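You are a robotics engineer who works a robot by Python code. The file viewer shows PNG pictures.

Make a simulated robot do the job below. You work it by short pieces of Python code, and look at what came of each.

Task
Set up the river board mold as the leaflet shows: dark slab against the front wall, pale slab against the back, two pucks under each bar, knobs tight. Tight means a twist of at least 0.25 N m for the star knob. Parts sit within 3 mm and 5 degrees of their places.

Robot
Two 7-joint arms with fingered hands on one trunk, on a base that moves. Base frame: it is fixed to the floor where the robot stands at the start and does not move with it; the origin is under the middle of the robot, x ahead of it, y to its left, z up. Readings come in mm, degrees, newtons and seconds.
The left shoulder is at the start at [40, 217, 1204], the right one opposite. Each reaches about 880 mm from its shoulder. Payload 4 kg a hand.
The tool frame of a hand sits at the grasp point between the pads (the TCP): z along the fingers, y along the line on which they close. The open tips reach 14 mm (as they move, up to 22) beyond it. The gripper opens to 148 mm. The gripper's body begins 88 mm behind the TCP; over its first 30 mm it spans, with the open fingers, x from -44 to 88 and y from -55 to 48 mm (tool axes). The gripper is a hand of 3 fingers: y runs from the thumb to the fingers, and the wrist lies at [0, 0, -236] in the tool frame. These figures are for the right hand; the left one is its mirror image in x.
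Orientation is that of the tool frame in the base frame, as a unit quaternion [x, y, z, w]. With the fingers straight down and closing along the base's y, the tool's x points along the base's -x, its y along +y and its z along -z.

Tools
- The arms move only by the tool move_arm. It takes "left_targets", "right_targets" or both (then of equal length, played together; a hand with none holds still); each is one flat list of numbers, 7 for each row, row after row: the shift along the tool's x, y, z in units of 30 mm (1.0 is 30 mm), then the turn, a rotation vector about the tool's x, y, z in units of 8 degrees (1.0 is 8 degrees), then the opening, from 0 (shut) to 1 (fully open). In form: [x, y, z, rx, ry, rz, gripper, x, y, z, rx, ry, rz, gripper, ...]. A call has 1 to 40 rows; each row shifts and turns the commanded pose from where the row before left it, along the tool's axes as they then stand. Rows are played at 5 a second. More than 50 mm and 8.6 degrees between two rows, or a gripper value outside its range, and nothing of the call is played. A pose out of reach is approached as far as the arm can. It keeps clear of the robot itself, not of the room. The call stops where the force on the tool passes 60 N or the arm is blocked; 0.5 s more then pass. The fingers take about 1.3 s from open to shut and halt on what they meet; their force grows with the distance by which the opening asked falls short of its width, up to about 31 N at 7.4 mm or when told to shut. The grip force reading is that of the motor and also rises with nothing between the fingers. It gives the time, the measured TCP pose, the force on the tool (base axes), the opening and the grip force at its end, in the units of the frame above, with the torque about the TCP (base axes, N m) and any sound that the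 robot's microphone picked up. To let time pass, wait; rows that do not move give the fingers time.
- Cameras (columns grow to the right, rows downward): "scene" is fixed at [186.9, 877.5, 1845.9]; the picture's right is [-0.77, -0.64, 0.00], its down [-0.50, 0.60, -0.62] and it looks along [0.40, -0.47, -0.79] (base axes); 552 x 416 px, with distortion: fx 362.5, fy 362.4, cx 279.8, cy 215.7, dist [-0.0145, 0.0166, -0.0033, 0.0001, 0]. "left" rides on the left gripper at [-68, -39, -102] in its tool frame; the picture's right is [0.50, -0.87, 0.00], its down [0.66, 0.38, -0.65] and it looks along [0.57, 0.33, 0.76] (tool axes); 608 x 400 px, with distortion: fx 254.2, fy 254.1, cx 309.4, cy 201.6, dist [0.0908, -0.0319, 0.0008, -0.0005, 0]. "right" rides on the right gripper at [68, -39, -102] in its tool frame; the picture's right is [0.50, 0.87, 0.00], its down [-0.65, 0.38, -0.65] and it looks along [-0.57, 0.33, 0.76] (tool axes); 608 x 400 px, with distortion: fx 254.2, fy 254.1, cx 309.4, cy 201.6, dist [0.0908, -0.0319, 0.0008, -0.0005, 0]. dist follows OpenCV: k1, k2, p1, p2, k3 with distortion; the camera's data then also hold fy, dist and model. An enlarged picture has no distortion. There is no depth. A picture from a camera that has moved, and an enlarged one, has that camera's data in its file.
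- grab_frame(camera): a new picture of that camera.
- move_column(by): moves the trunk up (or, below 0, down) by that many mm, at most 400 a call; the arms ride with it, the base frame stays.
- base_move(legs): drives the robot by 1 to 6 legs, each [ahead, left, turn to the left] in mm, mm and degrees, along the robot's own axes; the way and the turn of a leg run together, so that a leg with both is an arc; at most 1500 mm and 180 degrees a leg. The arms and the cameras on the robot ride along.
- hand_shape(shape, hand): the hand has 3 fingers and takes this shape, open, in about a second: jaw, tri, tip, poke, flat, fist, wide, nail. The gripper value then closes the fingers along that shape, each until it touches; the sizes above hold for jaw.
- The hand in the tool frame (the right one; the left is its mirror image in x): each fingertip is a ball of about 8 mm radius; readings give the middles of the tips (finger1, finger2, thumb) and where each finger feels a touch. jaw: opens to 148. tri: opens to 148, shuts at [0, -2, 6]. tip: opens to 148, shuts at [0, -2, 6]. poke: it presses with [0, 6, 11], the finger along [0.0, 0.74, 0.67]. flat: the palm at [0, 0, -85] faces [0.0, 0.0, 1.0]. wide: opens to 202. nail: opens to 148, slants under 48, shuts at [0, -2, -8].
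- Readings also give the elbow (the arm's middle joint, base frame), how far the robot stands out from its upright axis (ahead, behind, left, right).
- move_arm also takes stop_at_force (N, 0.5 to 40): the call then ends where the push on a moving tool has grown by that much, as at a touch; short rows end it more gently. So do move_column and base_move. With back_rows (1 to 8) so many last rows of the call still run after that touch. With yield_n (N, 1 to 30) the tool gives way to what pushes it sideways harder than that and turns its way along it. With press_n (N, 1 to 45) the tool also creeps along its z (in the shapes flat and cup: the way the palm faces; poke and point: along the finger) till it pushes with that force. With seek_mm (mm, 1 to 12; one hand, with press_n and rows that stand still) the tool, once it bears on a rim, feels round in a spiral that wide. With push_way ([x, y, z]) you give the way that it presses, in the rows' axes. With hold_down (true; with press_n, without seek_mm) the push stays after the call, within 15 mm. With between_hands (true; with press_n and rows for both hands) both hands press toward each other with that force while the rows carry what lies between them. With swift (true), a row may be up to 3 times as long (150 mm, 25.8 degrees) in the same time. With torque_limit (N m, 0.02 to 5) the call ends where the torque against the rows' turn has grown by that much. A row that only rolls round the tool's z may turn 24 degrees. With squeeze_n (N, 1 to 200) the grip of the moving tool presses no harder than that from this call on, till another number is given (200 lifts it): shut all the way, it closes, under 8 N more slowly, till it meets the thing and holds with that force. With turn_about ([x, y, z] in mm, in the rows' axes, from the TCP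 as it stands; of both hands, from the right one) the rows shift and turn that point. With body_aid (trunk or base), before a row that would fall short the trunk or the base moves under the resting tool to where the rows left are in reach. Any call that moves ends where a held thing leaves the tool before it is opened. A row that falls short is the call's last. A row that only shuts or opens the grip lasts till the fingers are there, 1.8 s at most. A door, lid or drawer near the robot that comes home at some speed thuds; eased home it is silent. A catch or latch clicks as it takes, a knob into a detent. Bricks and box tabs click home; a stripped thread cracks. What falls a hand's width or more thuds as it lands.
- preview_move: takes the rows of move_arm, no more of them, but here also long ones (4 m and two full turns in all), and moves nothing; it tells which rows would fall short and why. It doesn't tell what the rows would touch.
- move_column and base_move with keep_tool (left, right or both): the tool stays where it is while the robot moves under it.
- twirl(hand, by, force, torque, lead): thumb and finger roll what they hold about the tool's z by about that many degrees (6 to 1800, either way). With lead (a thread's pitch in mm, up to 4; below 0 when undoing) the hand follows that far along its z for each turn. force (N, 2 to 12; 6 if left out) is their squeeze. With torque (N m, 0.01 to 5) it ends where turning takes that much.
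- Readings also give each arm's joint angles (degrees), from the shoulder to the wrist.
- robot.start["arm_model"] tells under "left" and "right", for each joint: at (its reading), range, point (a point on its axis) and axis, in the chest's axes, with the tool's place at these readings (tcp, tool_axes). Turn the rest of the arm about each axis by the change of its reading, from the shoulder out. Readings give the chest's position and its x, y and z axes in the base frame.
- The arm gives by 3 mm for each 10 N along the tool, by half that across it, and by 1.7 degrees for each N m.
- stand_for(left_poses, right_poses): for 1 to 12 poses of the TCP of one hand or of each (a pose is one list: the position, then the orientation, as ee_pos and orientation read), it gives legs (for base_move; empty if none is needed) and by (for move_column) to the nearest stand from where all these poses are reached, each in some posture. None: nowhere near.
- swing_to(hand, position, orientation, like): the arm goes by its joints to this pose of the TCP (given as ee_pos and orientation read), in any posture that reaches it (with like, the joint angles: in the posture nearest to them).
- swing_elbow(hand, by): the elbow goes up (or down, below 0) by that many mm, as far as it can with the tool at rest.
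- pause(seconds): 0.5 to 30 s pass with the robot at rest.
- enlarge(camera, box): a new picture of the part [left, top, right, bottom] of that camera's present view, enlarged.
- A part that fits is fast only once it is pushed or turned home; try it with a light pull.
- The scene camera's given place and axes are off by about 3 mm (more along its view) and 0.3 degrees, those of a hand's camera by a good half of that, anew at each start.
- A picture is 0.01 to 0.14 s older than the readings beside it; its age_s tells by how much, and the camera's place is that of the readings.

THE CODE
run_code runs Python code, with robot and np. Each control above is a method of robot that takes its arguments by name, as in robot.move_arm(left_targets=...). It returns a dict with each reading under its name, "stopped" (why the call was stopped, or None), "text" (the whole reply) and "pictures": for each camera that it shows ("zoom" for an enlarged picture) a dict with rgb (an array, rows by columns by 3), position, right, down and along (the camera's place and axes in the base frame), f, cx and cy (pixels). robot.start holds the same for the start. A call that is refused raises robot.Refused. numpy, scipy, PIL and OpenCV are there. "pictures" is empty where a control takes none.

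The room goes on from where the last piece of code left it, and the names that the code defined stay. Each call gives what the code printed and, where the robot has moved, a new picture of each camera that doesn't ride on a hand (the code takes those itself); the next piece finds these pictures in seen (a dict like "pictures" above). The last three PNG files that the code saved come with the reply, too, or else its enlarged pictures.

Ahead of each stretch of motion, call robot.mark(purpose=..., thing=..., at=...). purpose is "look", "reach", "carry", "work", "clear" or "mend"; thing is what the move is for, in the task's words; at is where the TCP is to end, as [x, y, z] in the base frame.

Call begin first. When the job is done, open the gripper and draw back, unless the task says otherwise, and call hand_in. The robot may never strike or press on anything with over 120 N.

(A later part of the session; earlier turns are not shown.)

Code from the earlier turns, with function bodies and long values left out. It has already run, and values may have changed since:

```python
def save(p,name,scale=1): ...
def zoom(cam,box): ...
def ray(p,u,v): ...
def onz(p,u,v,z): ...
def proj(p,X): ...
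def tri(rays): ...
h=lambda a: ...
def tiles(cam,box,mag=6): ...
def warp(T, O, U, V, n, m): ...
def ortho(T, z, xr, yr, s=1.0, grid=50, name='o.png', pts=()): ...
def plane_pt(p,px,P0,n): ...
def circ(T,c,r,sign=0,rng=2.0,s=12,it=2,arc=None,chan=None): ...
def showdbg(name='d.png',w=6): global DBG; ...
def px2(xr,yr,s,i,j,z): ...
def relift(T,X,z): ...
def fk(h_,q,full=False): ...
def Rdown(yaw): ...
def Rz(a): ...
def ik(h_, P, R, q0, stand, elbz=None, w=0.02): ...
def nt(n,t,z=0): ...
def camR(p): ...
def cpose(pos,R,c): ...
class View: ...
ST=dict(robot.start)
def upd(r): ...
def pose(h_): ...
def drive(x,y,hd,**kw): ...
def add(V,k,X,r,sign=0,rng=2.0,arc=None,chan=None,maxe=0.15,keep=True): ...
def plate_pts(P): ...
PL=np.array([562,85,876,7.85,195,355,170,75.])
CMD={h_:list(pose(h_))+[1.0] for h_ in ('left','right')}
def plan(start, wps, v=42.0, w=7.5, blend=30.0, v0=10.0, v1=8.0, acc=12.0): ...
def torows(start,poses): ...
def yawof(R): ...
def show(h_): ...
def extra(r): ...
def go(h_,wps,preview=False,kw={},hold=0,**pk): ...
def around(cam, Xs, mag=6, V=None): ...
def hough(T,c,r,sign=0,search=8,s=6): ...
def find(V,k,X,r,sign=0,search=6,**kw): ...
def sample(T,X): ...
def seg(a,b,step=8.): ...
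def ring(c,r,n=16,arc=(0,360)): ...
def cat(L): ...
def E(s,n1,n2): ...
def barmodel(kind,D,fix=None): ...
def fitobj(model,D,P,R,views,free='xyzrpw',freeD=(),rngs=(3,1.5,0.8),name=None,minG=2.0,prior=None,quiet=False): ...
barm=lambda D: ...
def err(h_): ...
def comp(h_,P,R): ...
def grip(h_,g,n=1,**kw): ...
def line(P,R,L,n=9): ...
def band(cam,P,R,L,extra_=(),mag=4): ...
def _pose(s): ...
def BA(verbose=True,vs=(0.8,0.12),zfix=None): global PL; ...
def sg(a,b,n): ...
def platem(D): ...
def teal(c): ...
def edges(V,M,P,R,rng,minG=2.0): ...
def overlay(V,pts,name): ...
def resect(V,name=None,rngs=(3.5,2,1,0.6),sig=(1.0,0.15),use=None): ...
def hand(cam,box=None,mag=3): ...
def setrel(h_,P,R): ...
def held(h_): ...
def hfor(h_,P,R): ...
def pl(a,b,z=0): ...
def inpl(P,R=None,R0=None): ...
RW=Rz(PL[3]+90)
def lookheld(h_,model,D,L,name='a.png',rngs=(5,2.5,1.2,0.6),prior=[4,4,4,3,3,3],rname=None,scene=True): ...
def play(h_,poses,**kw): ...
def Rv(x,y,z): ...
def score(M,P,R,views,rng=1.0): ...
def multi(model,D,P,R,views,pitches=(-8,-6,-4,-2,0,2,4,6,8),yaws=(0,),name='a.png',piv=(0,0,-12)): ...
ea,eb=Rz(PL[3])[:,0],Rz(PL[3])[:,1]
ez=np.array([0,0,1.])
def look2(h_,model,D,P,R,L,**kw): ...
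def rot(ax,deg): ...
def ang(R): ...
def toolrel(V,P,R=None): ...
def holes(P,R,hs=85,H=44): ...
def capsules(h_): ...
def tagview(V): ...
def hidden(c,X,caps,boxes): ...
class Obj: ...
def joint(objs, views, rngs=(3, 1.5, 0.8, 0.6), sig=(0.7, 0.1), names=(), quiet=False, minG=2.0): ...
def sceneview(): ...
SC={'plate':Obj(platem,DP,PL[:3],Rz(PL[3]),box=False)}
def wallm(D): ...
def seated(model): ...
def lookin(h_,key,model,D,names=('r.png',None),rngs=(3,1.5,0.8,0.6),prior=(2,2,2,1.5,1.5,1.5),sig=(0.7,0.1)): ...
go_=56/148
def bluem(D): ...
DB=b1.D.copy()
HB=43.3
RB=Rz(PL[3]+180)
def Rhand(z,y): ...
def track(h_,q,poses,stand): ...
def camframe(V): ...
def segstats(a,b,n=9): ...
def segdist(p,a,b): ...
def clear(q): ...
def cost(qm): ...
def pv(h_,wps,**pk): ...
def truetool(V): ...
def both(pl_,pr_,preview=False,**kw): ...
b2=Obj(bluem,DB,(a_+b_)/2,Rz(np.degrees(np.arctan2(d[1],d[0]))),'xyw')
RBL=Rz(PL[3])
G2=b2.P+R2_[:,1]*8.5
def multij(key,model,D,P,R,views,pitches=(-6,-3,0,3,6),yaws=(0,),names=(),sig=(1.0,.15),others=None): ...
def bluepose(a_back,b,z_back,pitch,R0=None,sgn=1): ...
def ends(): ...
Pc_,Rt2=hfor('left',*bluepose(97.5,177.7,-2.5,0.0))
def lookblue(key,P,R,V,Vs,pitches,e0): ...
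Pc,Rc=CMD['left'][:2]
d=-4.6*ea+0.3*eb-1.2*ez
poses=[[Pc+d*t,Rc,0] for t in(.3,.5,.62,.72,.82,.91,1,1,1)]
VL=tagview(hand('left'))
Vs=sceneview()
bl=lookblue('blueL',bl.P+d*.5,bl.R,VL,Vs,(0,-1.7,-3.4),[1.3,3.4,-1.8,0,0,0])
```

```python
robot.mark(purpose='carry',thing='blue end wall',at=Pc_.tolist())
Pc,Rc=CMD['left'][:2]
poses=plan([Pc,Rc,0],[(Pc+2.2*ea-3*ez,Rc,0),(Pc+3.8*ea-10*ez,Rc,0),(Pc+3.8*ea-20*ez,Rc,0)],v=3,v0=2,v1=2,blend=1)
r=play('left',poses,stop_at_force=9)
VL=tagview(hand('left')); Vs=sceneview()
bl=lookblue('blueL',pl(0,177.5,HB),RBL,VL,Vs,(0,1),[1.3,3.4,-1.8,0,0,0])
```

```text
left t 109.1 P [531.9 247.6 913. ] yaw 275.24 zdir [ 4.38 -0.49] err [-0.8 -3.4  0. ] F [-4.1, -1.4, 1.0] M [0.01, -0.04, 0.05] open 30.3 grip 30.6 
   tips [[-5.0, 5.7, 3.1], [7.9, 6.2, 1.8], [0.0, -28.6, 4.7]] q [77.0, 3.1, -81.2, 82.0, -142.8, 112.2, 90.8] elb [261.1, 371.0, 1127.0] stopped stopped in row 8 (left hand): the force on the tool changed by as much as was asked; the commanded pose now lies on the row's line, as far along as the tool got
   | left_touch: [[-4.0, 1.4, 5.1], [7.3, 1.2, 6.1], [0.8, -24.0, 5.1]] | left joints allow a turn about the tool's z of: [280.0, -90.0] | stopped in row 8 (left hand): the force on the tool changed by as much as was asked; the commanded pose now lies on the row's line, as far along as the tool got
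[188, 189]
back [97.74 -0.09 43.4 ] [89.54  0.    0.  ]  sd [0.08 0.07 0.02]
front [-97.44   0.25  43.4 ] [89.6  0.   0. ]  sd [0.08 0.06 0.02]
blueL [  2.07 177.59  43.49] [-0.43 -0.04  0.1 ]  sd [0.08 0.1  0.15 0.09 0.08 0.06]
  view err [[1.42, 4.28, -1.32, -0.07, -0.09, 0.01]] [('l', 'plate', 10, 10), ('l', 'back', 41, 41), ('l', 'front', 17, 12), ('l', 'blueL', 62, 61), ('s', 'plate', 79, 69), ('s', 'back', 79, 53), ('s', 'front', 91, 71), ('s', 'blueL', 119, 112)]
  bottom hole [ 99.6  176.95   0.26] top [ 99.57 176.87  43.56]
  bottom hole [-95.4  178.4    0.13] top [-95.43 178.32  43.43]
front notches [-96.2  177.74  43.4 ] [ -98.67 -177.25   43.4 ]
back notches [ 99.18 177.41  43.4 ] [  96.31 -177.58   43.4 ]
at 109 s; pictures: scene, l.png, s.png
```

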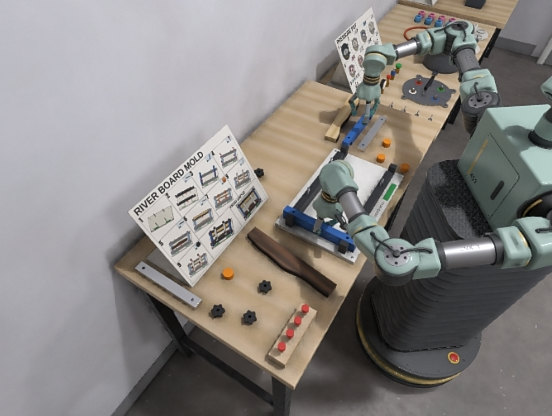

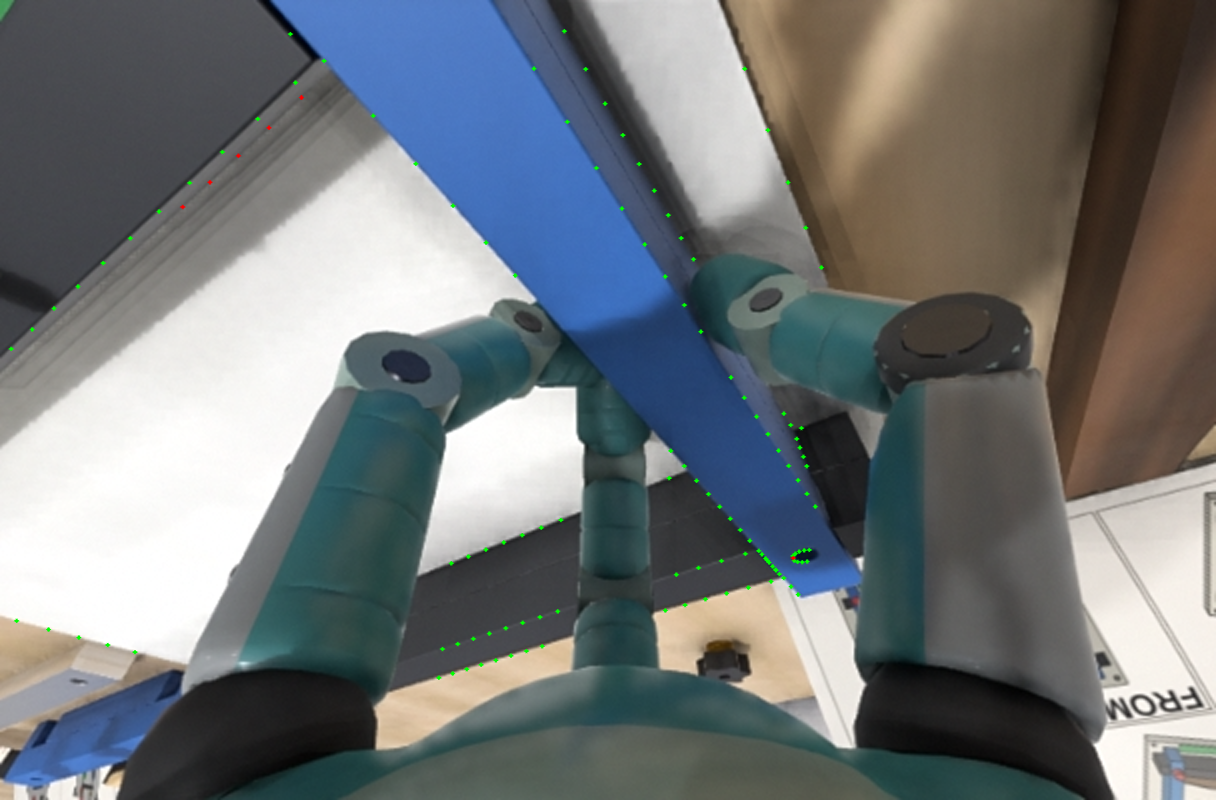

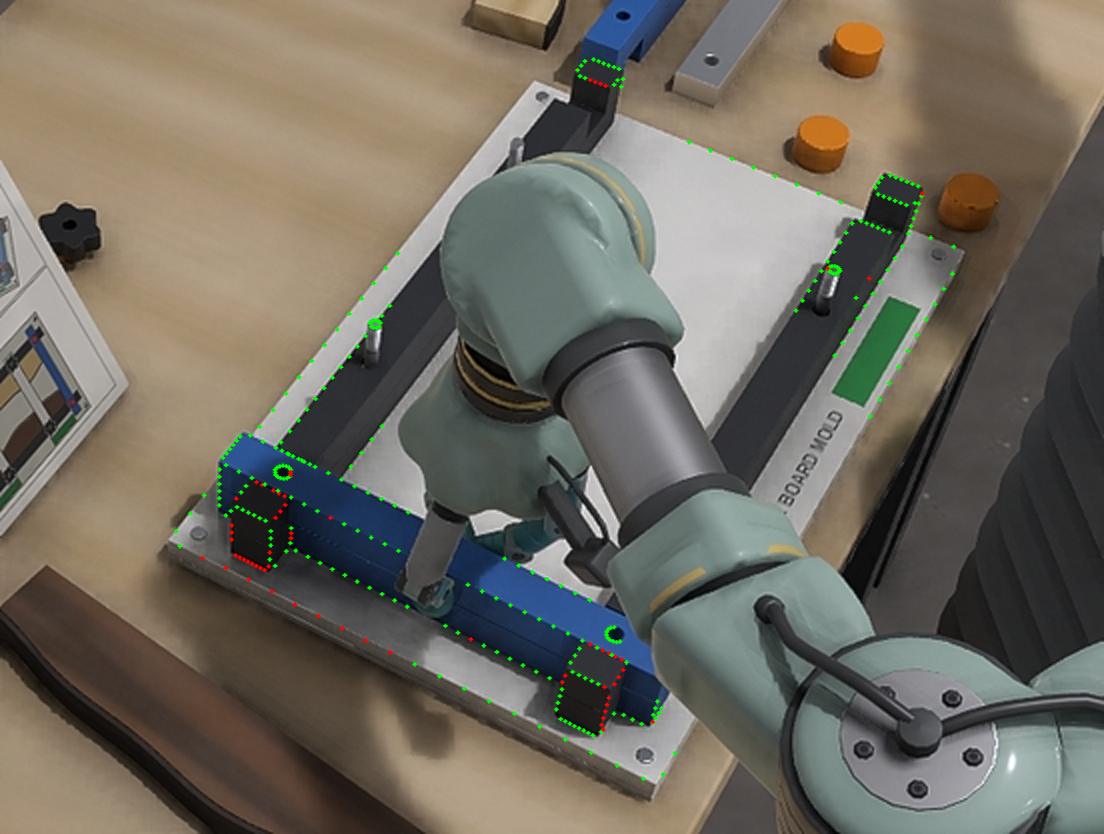

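```python
robot.mark(purpose='work',thing='blue end wall',at=Pc_.tolist())
Pc,Rc=CMD['left'][:2]; d=-4.4*ea+0.3*eb+0.8*ez
r=play('left',[[Pc+d*t,Rc,0] for t in(.35,.6,.8,1,1,1)])
VL=tagview(hand('left')); Vs=sceneview()
for k in('front','back'): SC[k].R=RW.copy()
bl=lookblue('blueL',pl(0,177.5,HB),RBL,VL,Vs,(0,),[1.3,3.4,-1.8,0,0,0])
```

```text
left t 110.9 P [527.3 248.  912.2] yaw 275.14 zdir [ 4.48 -0.26] err [-1.  -2.7 -1.6] F [2.0, 0.2, 0.8] M [0.04, -0.03, 0.04] open 30.7 grip 22.8 
   tips [[-5.0, 5.7, 3.1], [7.9, 6.2, 1.8], [0.0, -28.6, 4.7]] q [76.9, 3.7, -81.2, 83.6, -143.1, 112.4, 91.4] elb [255.6, 373.7, 1124.7] stopped None
   | left_mean force: [1.78, 0.04, 0.98] | left_touch: [[-4.3, 3.0, 3.7], [8.1, 0.7, 4.2], [0.0, -24.0, 5.4]] | right_mean force: [-0.25, 0.03, -0.14] | left joints allow a turn about the tool's z of: [280.0, -90.0]
[211]
back [96.88 -0.39 43.4 ] [89.95  0.    0.  ]  sd [0.09 0.07 0.03]
front [-98.1   0.2  43.4] [89.94  0.    0.  ]  sd [0.07 0.06 0.02]
blueL [ -0.88 177.13  43.51] [-0.21  0.01  0.05]  sd [0.08 0.11 0.15 0.09 0.09 0.06]
  view err [[1.59, 3.6, -1.64, -0.03, -0.11, 0.07]] [('l', 'plate', 8, 8), ('l', 'back', 35, 29), ('l', 'front', 14, 12), ('l', 'blueL', 64, 62), ('s', 'plate', 82, 71), ('s', 'back', 85, 56), ('s', 'front', 93, 83), ('s', 'blueL', 117, 112)]
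  bottom hole [ 96.62 176.8    0.19] top [ 96.62 176.76  43.49]
  bottom hole [-98.38 177.53   0.23] top [-98.37 177.49  43.53]
front notches [-97.9 177.7  43.4] [ -98.3 -177.3   43.4]
back notches [ 97.03 177.11  43.4 ] [  96.73 -177.89   43.4 ]
at 111 s; pictures: scene, l.png, s.png
```

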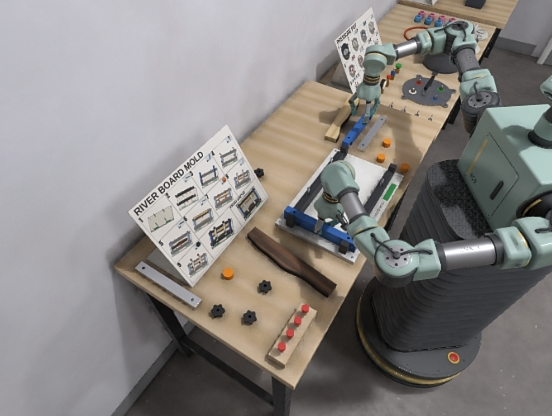

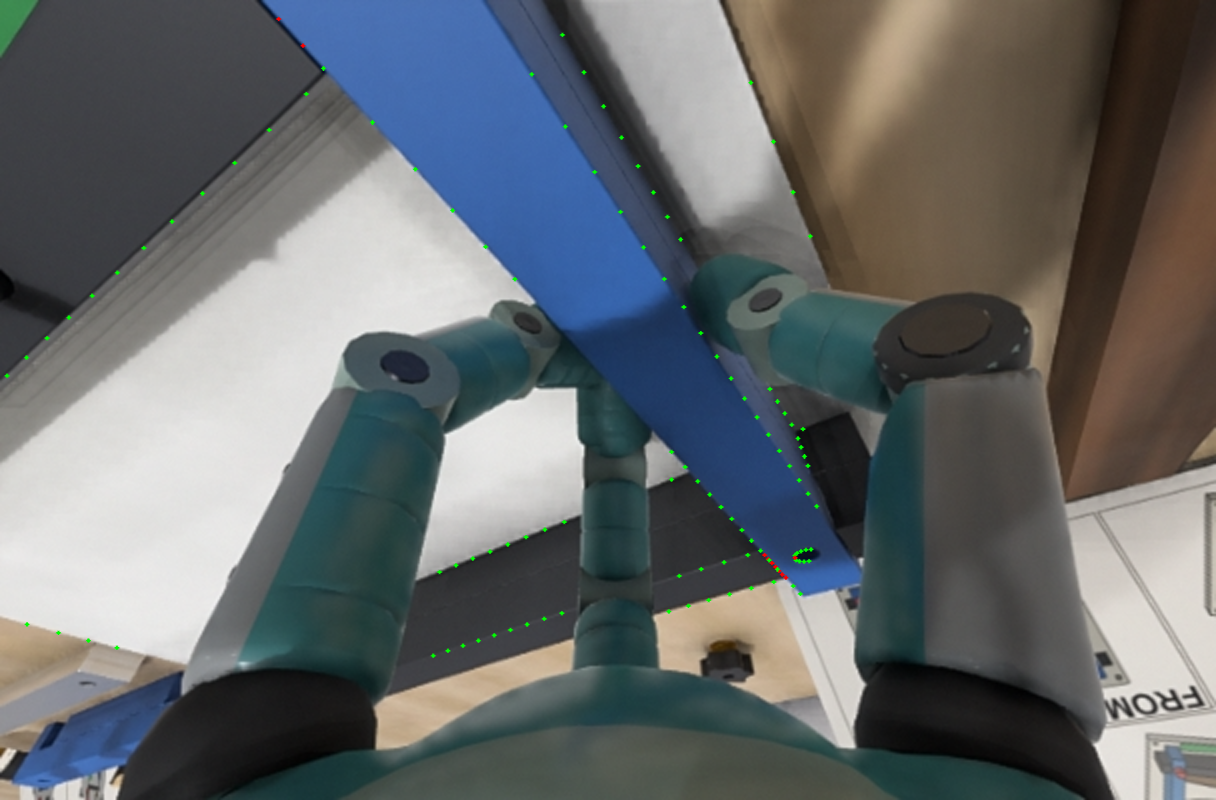

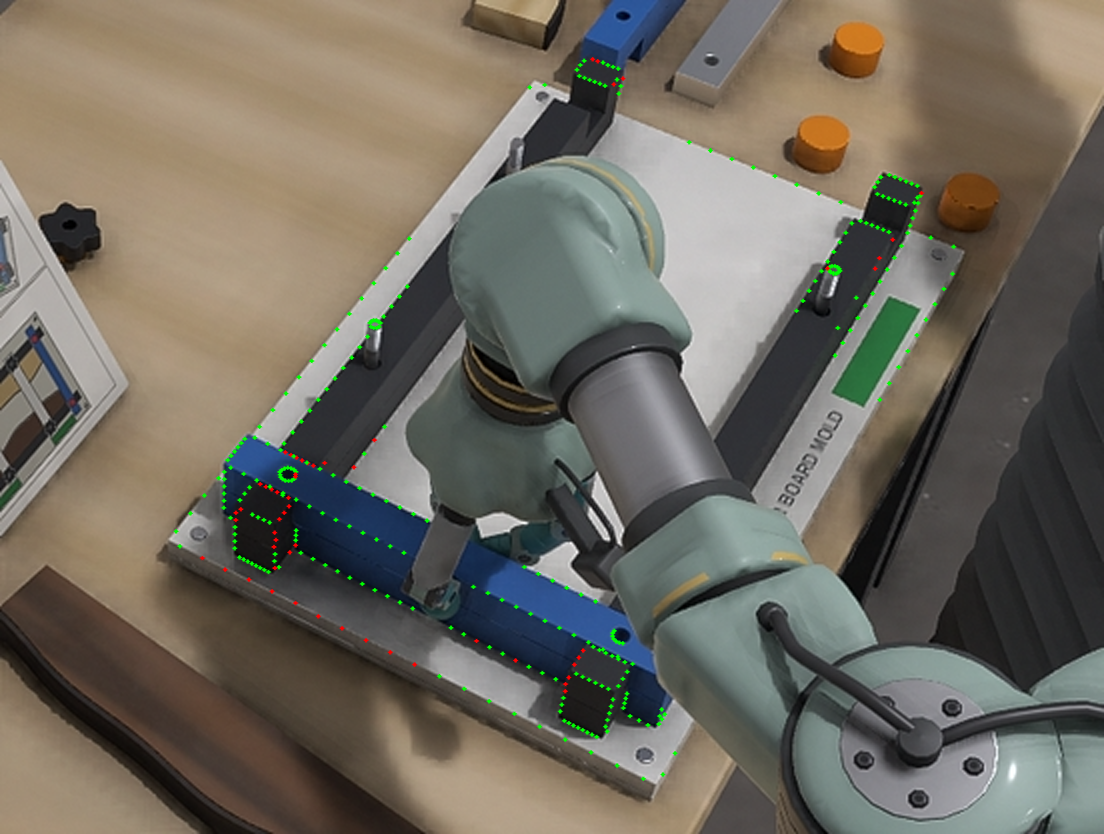

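```python
SC['blueL']=Obj(bluem,DB,bl.P,Rz(ang(bl.R)),'',prior=[1,1,1,1,1,.5])
V=tagview(hand('right')); V.fixed=True; o=Obj(bluem,DB,b2.P,b2.R,'xyzw'); joint(dict(b2=o),[V],rngs=(5,2.5,1.2,.6),names=('r.png',)); print('b2 now',o.P-b2.P,toolrel(V,o.P))
# where the left hand should wait so that the turn to the next stand brings it over the pins
SCN=nt(150,0); hC=PL[3]; x0,y0,h0=ST['robot x, y, heading']
Wl=np.array([x0,y0,0])+Rz(h0-hC)@(np.array([396.9,520.9,1030])-SCN); Rwl=Rz(h0-hC)@Rdown(188); print(Wl,yawof(Rwl))
Pl,Rl=CMD['left'][:2]
pl_=plan([Pl+0.8*ea,Rl,go_],[(Pl+[0,0,110],Rl,go_),(Wl,Rwl,0.3)],v=40,v0=8,blend=45)
rel=toolrel(V,o.P); Pr,Rr=CMD['right'][:2]; p,r_=truetool(V); Rg=Rdown(ang(o.R)+90)
Gc=o.P-Rg@np.array([1.0,-9.3,-9.0])-(p-Pr); Rg=Rr@r_.T@Rg; print(Gc,G2)
pr_=plan(CMD['right'],[(Gc+[0,0,30],Rg,go_),(Gc,Rg,go_)],v=14,v0=5,v1=4,acc=5)
print(pv('left',[(Pl+[0,0,110],Rl,go_),(Wl,Rwl,0.3)]))
```

```text
b2 [ 112.96 -374.64   24.27] [90.01  0.    0.  ]  sd [0.38 0.07 0.32 0.02]
  view err [] [('r', 'b2', 100, 85)]
b2 now [-0.69836341  0.49937563 -1.61725983] [ -0.92 -10.77  50.47]
[  19.36285483  494.12784703 1030.        ] 225.02992857924056
[ 717.90149507 -269.72600774  891.06693054] [ 716.53246415 -271.7108333   895.5       ]
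(20, 'every row is in reach')
at 111 s; pictures: scene, r.png
```

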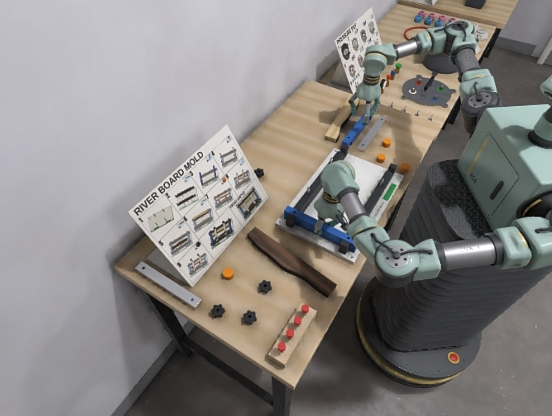

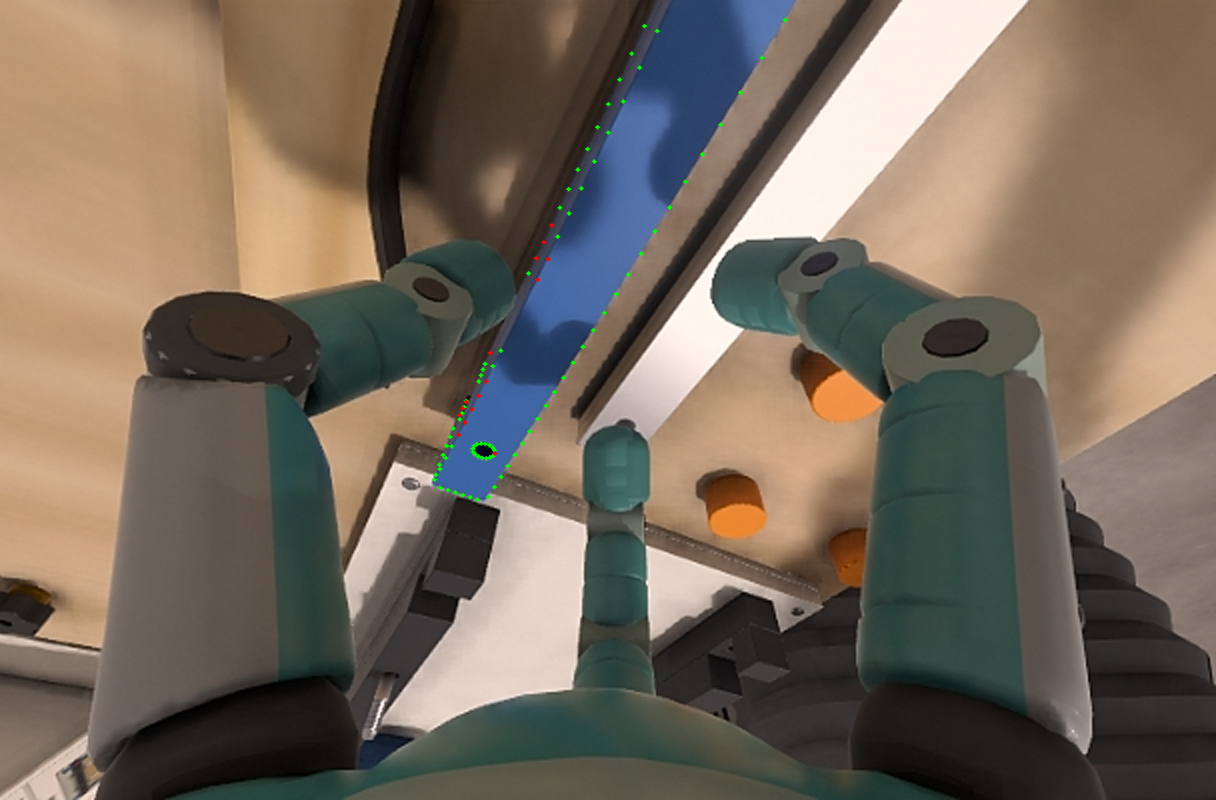

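```python
robot.mark(purpose='clear',thing='blue end wall',at=Wl.tolist())
play('left',[[Pl+0.8*ea,Rl,0]]); grip('left',go_)
robot.mark(purpose='reach',thing='second blue end wall',at=Gc.tolist())
r=both(pl_,pr_)
V=tagview(hand('right')); V.fixed=True; b2=Obj(bluem,DB,o.P,o.R,'xyzw'); joint(dict(b2=b2),[V],rngs=(5,2.5,1.2,.6),names=('r.png',)); print(toolrel(V,b2.P),ang(b2.R)+90-yawof(truetool(V)[1]))
Vs=sceneview(); SC['blueL'].free='xyw'; SC['blueL'].P[2]=PL[2]+43.4
joint(SC,[Vs],names=('s.png',)); ends(); holes(SC['blueL'].P,SC['blueL'].R,97.5,HB)
```

```text
left t 111.7 P [527.4 248.  912.3] yaw 275.13 zdir [ 4.49 -0.49] err [-1.7 -2.8 -1.5] F [0.8, 0.2, 1.2] M [-0.01, -0.06, 0.02] open 30.3 grip 21.6 
   tips [[-5.0, 5.7, 3.1], [7.9, 6.2, 1.8], [0.0, -28.6, 4.7]] q [76.9, 3.7, -81.2, 83.4, -143.0, 112.4, 91.3] elb [255.6, 373.7, 1124.7] stopped None
   | left_touch: [[-4.1, 2.2, 3.9], [8.0, 0.3, 4.5], [-0.2, -24.0, 5.3]] | left joints allow a turn about the tool's z of: [280.0, -90.0]
left t 113.9 P [527.8 247.1 910.9] yaw 275.13 zdir [ 4.49 -0.49] err [-1.3 -3.7 -2.9] F [-0.3, 1.3, 0.1] M [0.03, 0.01, -0.02] open 55.5 grip 0.1 
   tips [[-31.4, 17.8, 5.9], [31.0, 18.5, 6.1], [0.5, -36.0, 6.0]] q [76.9, 3.5, -81.3, 83.1, -143.0, 112.3, 91.3] elb [256.8, 374.2, 1124.5] stopped None
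   | left_mean force: [0.08, -0.18, 0.34] | right_mean force: [-0.03, 0.04, -0.01] | left joints allow a turn about the tool's z of: [280.0, -90.0]
left t 119.2 P [  21.2  492.  1026.7] yaw 224.82 zdir [ 0.17 -0.19] err [ 1.8 -2.1 -3.3] F [-0.2, -0.4, 0.7] M [-0.02, 0.03, 0.0] open 45.8 grip 0.1 
   tips [[-25.6, 14.6, 4.5], [25.5, 15.1, 6.3], [0.4, -30.3, 6.6]] q [96.2, 90.7, -83.7, 122.5, -126.9, 124.8, -11.4] elb [-239.9, 401.4, 1209.9] stopped None
right t 119.2 P [ 716.7 -269.8  893.6] yaw 188.03 zdir [0.08 0.09] err [-1.2 -0.1  2.5] F [0.1, -0.1, -0.4] M [-0.01, 0.0, 0.0] open 56.8 grip 0.0 
   tips [[30.4, 17.9, 5.5], [-30.3, 18.3, 5.3], [-0.1, -36.1, 5.2]] q [58.2, 101.6, -79.2, 109.2, -114.0, 81.1, 22.0] elb [539.1, -463.8, 1232.9] stopped None
   | left joints allow a turn about the tool's z of: [160.0, -180.0] | right joints allow a turn about the tool's z of: [150.0, -190.0]
b2 [ 113.32 -374.16   25.38] [90.1  0.   0. ]  sd [0.34 0.06 0.17 0.02]
  view err [] [('r', 'b2', 104, 92)]
[ 1.27 -9.25 -8.43] -0.04776589761635819
back [97.1  -0.56 43.4 ] [89.98  0.    0.  ]  sd [0.07 0.04 0.02]
front [-98.02   0.2   43.4 ] [89.91  0.    0.  ]  sd [0.07 0.04 0.02]
blueL [ -0.87 177.05  43.4 ] [-0.23  0.    0.  ]  sd [0.05 0.04 0.03]
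  view err [] [('s', 'plate', 134, 133), ('s', 'back', 165, 110), ('s', 'front', 159, 141), ('s', 'blueL', 155, 153)]
front notches [-97.74 177.7   43.4 ] [ -98.31 -177.3    43.4 ]
back notches [ 97.17 176.94  43.4 ] [  97.03 -178.06   43.4 ]
  bottom hole [ 96.63 176.66   0.1 ] top [ 96.63 176.66  43.4 ]
  bottom hole [-98.37 177.45   0.1 ] top [-98.37 177.45  43.4 ]
at 119 s; pictures: scene, r.png, s.png
```

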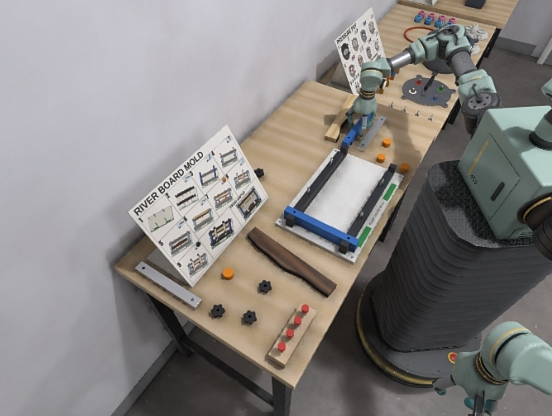

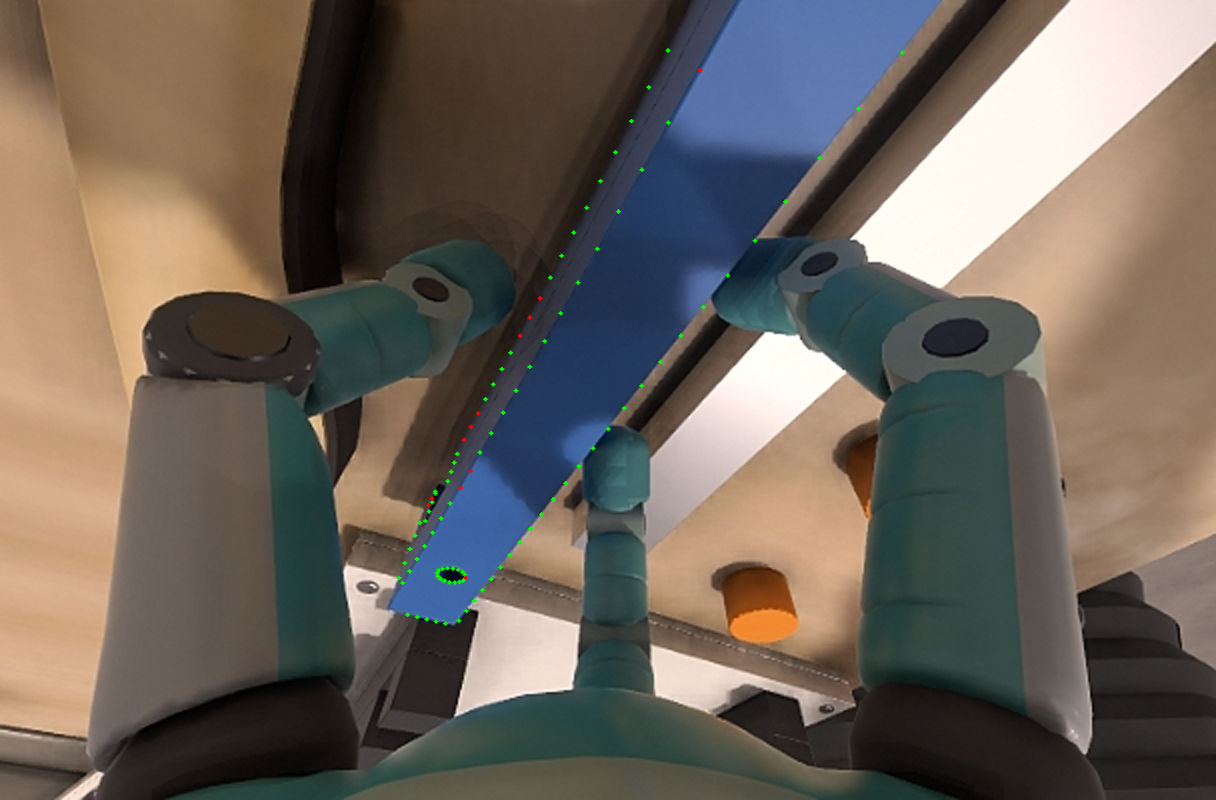

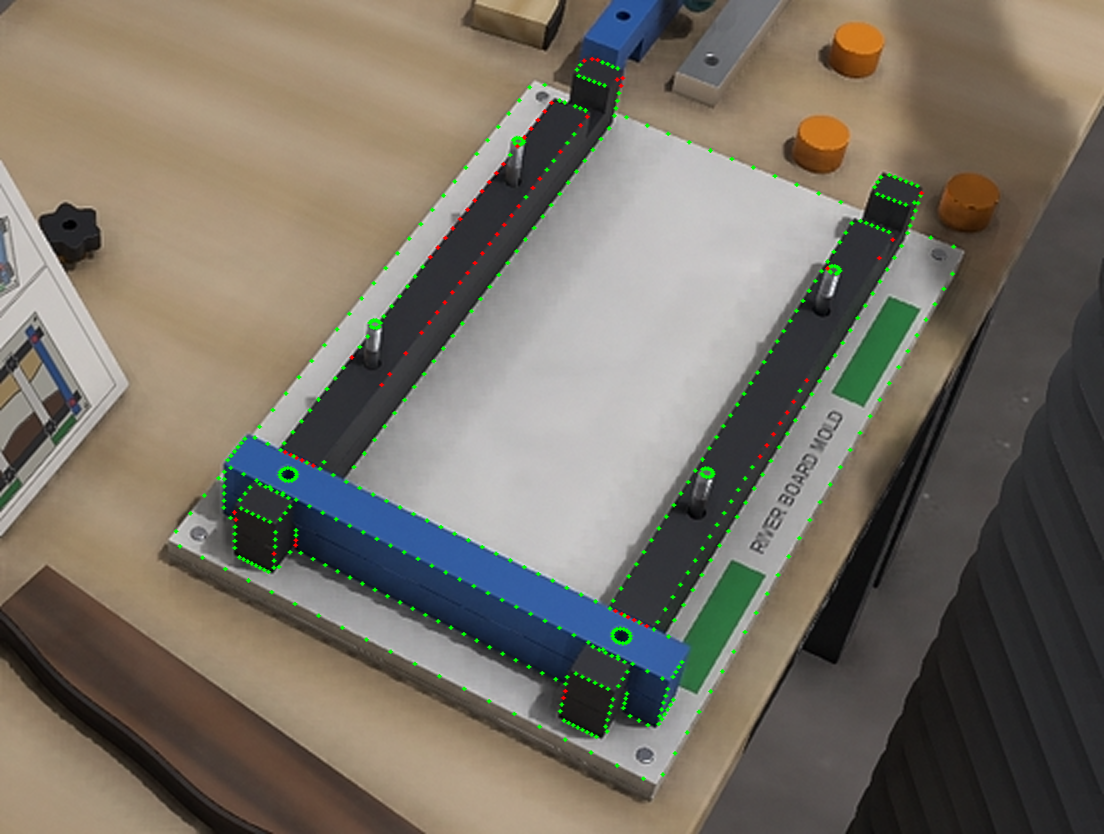

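```python
for k in SC: SC[k].free=''
r=grip('right',0,n=2)
V=tagview(hand('right')); V.fixed=True
best=[]
for y in (-6,0,6):
    o=Obj(bluem,DB,b2.P,b2.R@Rv(0,0,y),'xyzrw',prior=[4,4,1,2,2,5]); joint(dict(b2=o),[V],rngs=(5,2.5,1.2,.6),quiet=True); best.append((score(bluem(DB),o.P,o.R,[V]),o))
b2=max(best,key=lambda x:x[0])[1]; joint(dict(b2=b2),[V],rngs=(1,.6),names=('r.png',)); print(toolrel(V,b2.P))
```

```text
right t 121.1 P [ 716.5 -269.5  893.8] yaw 188.03 zdir [0.08 0.09] err [-1.4  0.2  2.7] F [-0.8, 0.4, 0.0] M [-0.01, -0.01, 0.04] open 31.0 grip 0.0 
   tips [[20.2, 10.8, 5.7], [-16.1, 9.1, 7.6], [-0.9, -27.6, 5.2]] q [58.2, 101.6, -79.2, 109.2, -114.0, 81.1, 22.0] elb [539.1, -463.8, 1232.9] stopped None
   | left_mean force: [-0.1, -0.03, 0.0] | right_mean force: [0.01, -0.04, -0.09] | right_touch: [-, [-15.8, 3.5, 7.2], [-0.5, -21.2, 6.2]] | right joints allow a turn about the tool's z of: [150.0, -190.0]
b2 [ 114.19 -374.95   25.92] [90.23 -0.    0.19]  sd [0.36 0.06 0.19 0.08 0.02]
  view err [] [('r', 'b2', 91, 85)]
[  2.4  -10.31  -8.76]
at 121 s; pictures: scene, r.png
```

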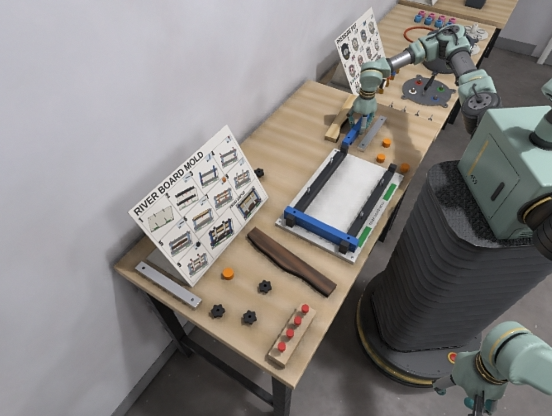

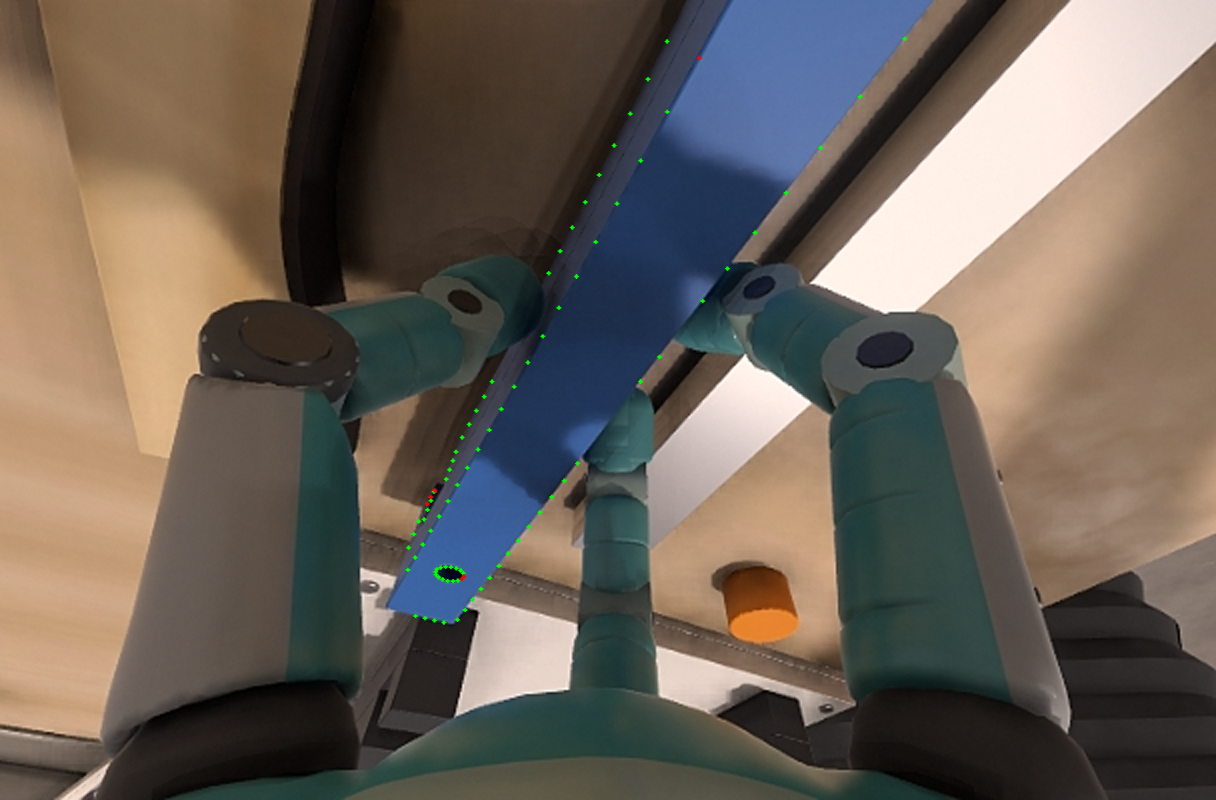

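```python
r=grip('right',0,n=4)
V=tagview(hand('right')); V.fixed=True
best=[]
for y in (-6,0,6,12):
    o=Obj(bluem,DB,b2.P,b2.R@Rv(0,0,y),'xyzrw',prior=[4,4,1,2,2,5]); joint(dict(b2=o),[V],rngs=(5,2.5,1.2,.6),quiet=True); best.append((score(bluem(DB),o.P,o.R,[V]),o))
b2=max(best,key=lambda x:x[0])[1]; joint(dict(b2=b2),[V],rngs=(1,.6),names=('r.png',)); print(toolrel(V,b2.P))
```

```text
right t 122.7 P [ 716.4 -269.4  893.4] yaw 188.03 zdir [0.08 0.09] err [-1.5  0.3  2.3] F [0.9, 0.0, 0.3] M [-0.02, 0.03, 0.02] open 29.3 grip 31.0 
   tips [[5.2, 8.9, 0.8], [-4.6, 9.0, 1.9], [-0.5, -25.8, 5.3]] q [58.2, 101.6, -79.1, 109.3, -114.0, 81.2, 22.0] elb [539.1, -463.8, 1232.9] stopped None
   | left_mean force: [0.09, -0.05, -0.04] | right_mean force: [-0.23, 0.27, 0.0] | right_touch: [-, -, [-0.5, -22.2, 4.5]] | right joints allow a turn about the tool's z of: [150.0, -190.0]
b2 [ 115.17 -375.25   27.24] [91.91 -0.04  2.21]  sd [0.37 0.05 0.19 0.08 0.02]
  view err [] [('r', 'b2', 90, 83)]
[  2.77 -11.28 -10.45]
at 123 s; pictures: scene, r.png
```

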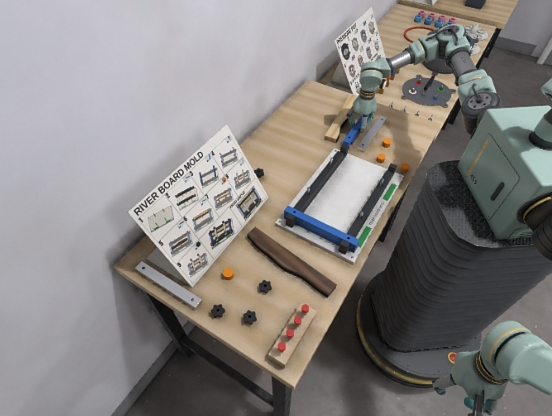

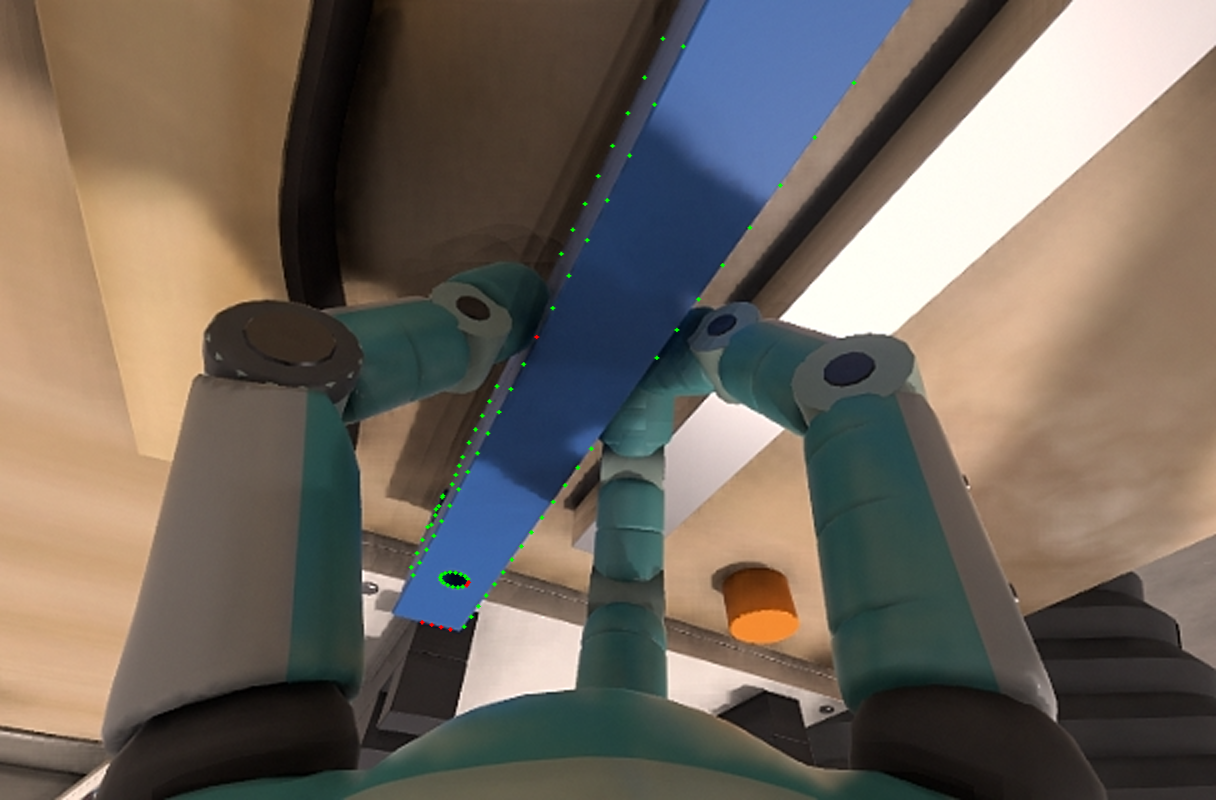

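```python
setrel('right',b2.P+ez*0.5,b2.R); P0=CMD['right'][0]
Pt,Rt=hfor('right',pl(-0.6,-177.7,HB+53),RB)
robot.mark(purpose='carry',thing='second blue end wall',at=hfor('right',pl(0,-177.5,HB),RB)[0].tolist())
r=go('right',[(P0+[0,0,20],None,0)],v=8,v0=3,v1=6,acc=3)
if r['stopped'] is None and ST['right_grip_force']>20 and ST['right_opening']>25:
    r=go('right',[(P0+[0,0,88],None,0),(Pt+[0,0,14],Rt,0),(Pt,Rt,0)],v=26,w=6,v0=6,acc=6,v1=3,blend=25,hold=1)
    if r['stopped'] is None:
        V=tagview(hand('right')); Vs=sceneview(); P,R=held('right')
        br=lookblue('blueR',P,R,V,Vs,(-3,0,3),[0,0,0,0,0,0])
```

```text
rel [  1.84  -8.4  -14.32]
right t 124.2 P [ 715.6 -272.3  913.7] yaw 188.03 zdir [0.08 0.09] err [-2.3 -2.6  2.6] F [0.3, 0.2, -1.5] M [0.01, 0.03, 0.0] open 29.3 grip 31.0 
   tips [[5.2, 8.9, 0.8], [-4.6, 9.0, 1.9], [-0.5, -25.8, 5.3]] q [58.4, 103.0, -76.1, 110.2, -113.9, 85.0, 20.2] elb [529.9, -468.0, 1239.4] stopped None
   | right_touch: [-, -, [-0.4, -22.3, 5.1]] | right joints allow a turn about the tool's z of: [150.0, -190.0]
right t 129.1 P [583.8 -98.6 962.2] yaw 276.19 zdir [-0.23  2.17] err [0.3 0.2 2.9] F [-0.3, -0.5, -2.3] M [-0.04, 0.0, -0.02] open 29.3 grip 31.0 
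   tips [[5.2, 8.9, 0.8], [-2.5, 8.6, 1.9], [-0.5, -25.8, 5.3]] q [59.0, 83.4, -58.2, 140.4, -127.7, 110.9, -31.1] elb [604.8, -386.2, 1184.2] stopped None
   | right_touch: [-, -, [0.0, -20.9, 5.6]] | right joints allow a turn about the tool's z of: [240.0, -140.0]
[225, 225, 226]
blueR [   0.76 -175.61   97.29] [-179.91   -0.38   -0.44]  sd [0.07 0.19 0.16 0.11 0.07 0.07]
  view err [[1.23, -0.22, 0.89, 0.1, 0.04, -0.05]] [('r', 'plate', 4, 1), ('r', 'front', 24, 16), ('r', 'blueR', 87, 73), ('s', 'plate', 131, 130), ('s', 'back', 140, 90), ('s', 'front', 139, 118), ('s', 'blueL', 155, 151), ('s', 'blueR', 146, 122)]
  bottom hole [ -97.03 -175.43   54.65] top [ -96.74 -175.77   97.95]
  bottom hole [  97.97 -175.12   53.34] top [  98.26 -175.45   96.64]
front notches [-97.74 177.7   43.4 ] [ -98.31 -177.3    43.4 ]
back notches [ 97.17 176.94  43.4 ] [  97.03 -178.06   43.4 ]
at 129 s; pictures: scene, l.png, s.png
```

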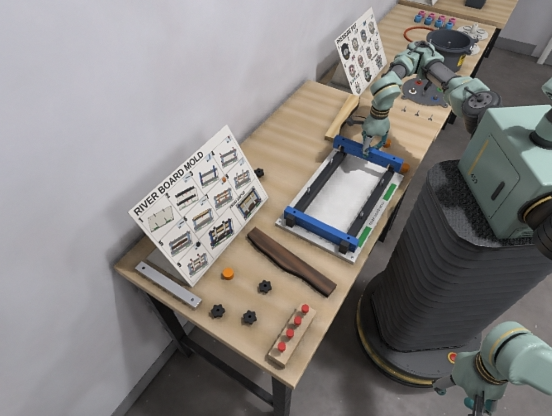

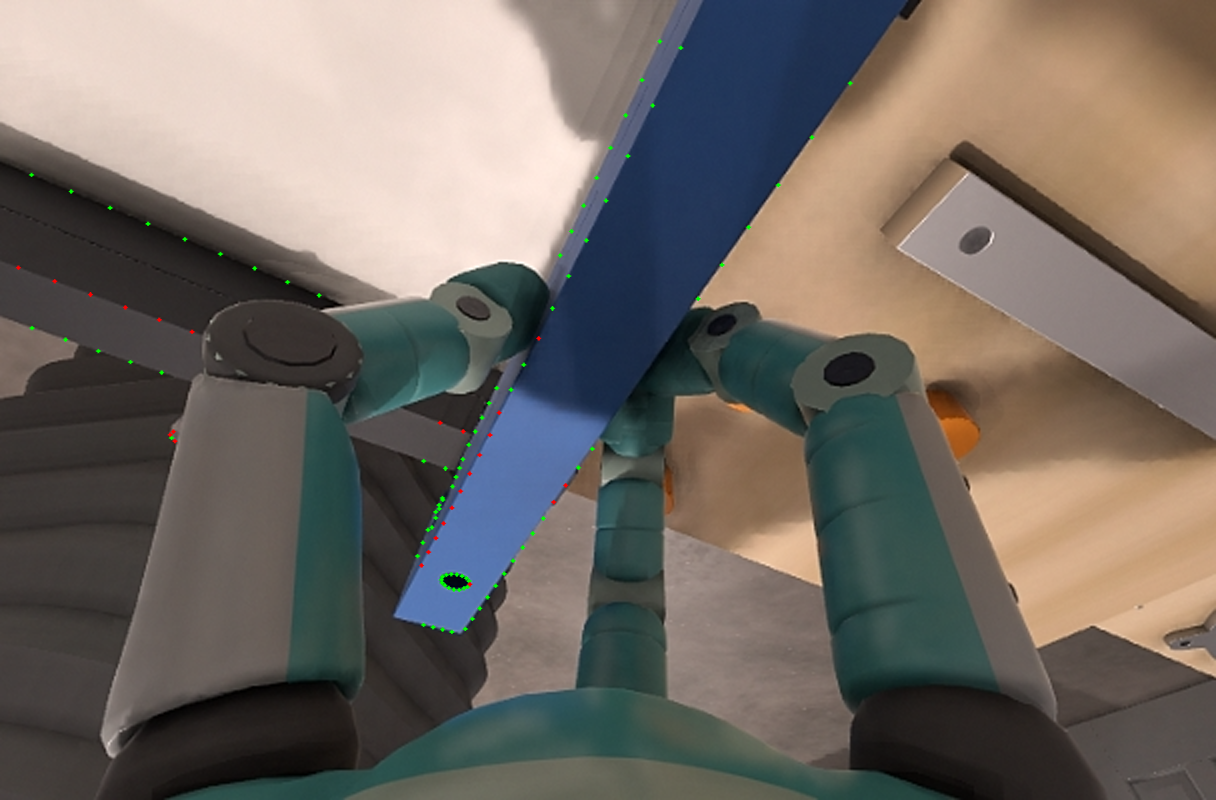

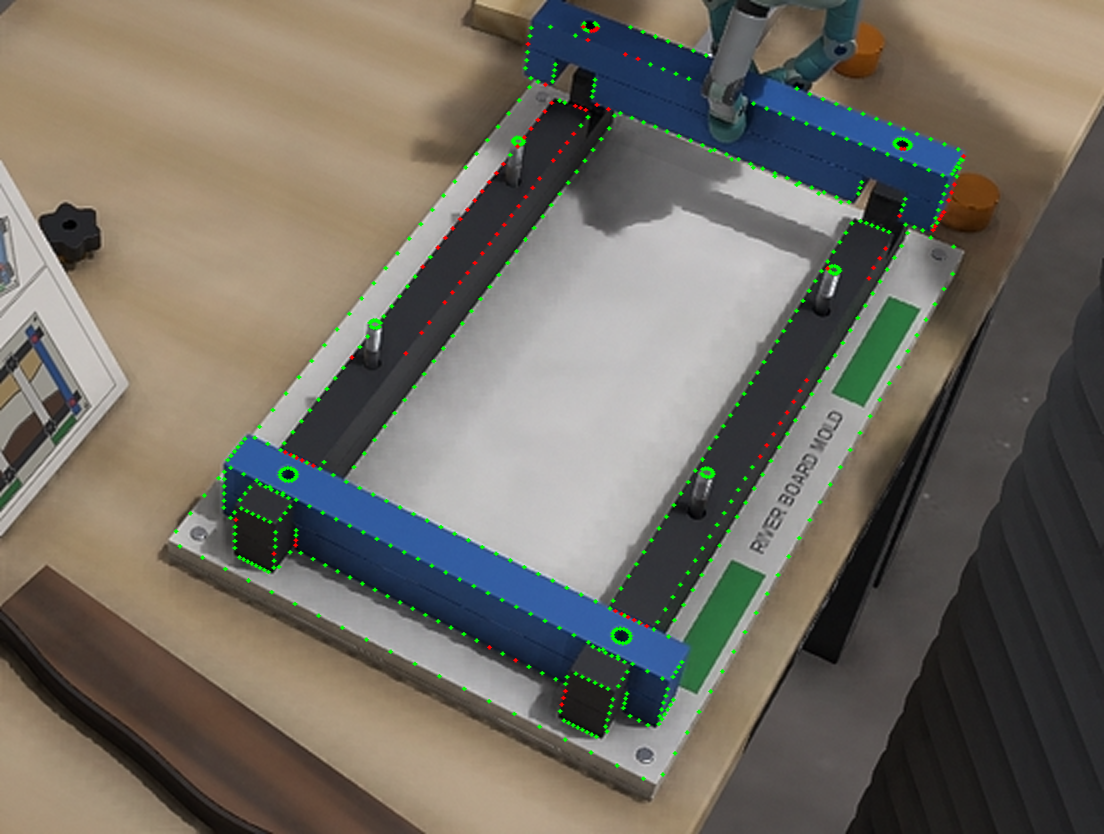

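```python
RBR=Rz(PL[3]+180-0.22); setrel('right',br.P,br.R)
Pa,Rt=hfor('right',pl(-0.65,-177.7,HB+47),RBR); Pb_,_=hfor('right',pl(-0.65,-177.7,HB+24.5),RBR)
poses=[[Pa,Rt,0]]+plan([Pa,Rt,0],[(Pb_,Rt,0)],v=5,v0=3,v1=2,acc=1.5)
r=play('right',poses+[poses[-1]],stop_at_force=4)
V=tagview(hand('right')); Vs=sceneview(); P,R=held('right')
br=lookblue('blueR',P,R,V,Vs,(-2,0,2),[0,0,0,0,0,0])
```

```text
rel [  3.14 -10.56 -15.23]
right t 131.2 P [ 582.9 -100.8  933.4] yaw 276.08 zdir [0.02 1.72] err [0.4 0.3 3.5] F [0.8, 0.4, -2.6] M [-0.06, -0.02, 0.0] open 29.3 grip 31.1 
   tips [[5.2, 8.9, 0.8], [-2.5, 8.6, 1.9], [-0.5, -25.8, 5.3]] q [54.5, 83.1, -60.8, 140.2, -131.3, 105.9, -28.5] elb [604.1, -389.5, 1177.8] stopped None
   | right_touch: [-, -, [-0.2, -22.2, 4.6]] | right joints allow a turn about the tool's z of: [200.0, -140.0]
[235, 236, 236]
blueR [  -0.29 -177.21   66.9 ] [-179.81    0.09   -0.14]  sd [0.06 0.13 0.11 0.1  0.06 0.05]
  view err [[0.25, -0.04, -0.35, 0.11, -0.02, -0.09]] [('r', 'plate', 19, 13), ('r', 'back', 5, 2), ('r', 'front', 36, 28), ('r', 'blueR', 78, 70), ('s', 'plate', 122, 120), ('s', 'back', 125, 101), ('s', 'front', 136, 119), ('s', 'blueL', 155, 152), ('s', 'blueR', 149, 131)]
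  bottom hole [ -97.72 -177.43   23.45] top [ -97.79 -177.53   66.75]
  bottom hole [  97.28 -176.79   23.74] top [  97.21 -176.89   67.04]
front notches [-97.74 177.7   43.4 ] [ -98.31 -177.3    43.4 ]
back notches [ 97.17 176.94  43.4 ] [  97.03 -178.06   43.4 ]
at 131 s; pictures: scene, l.png, s.png
```

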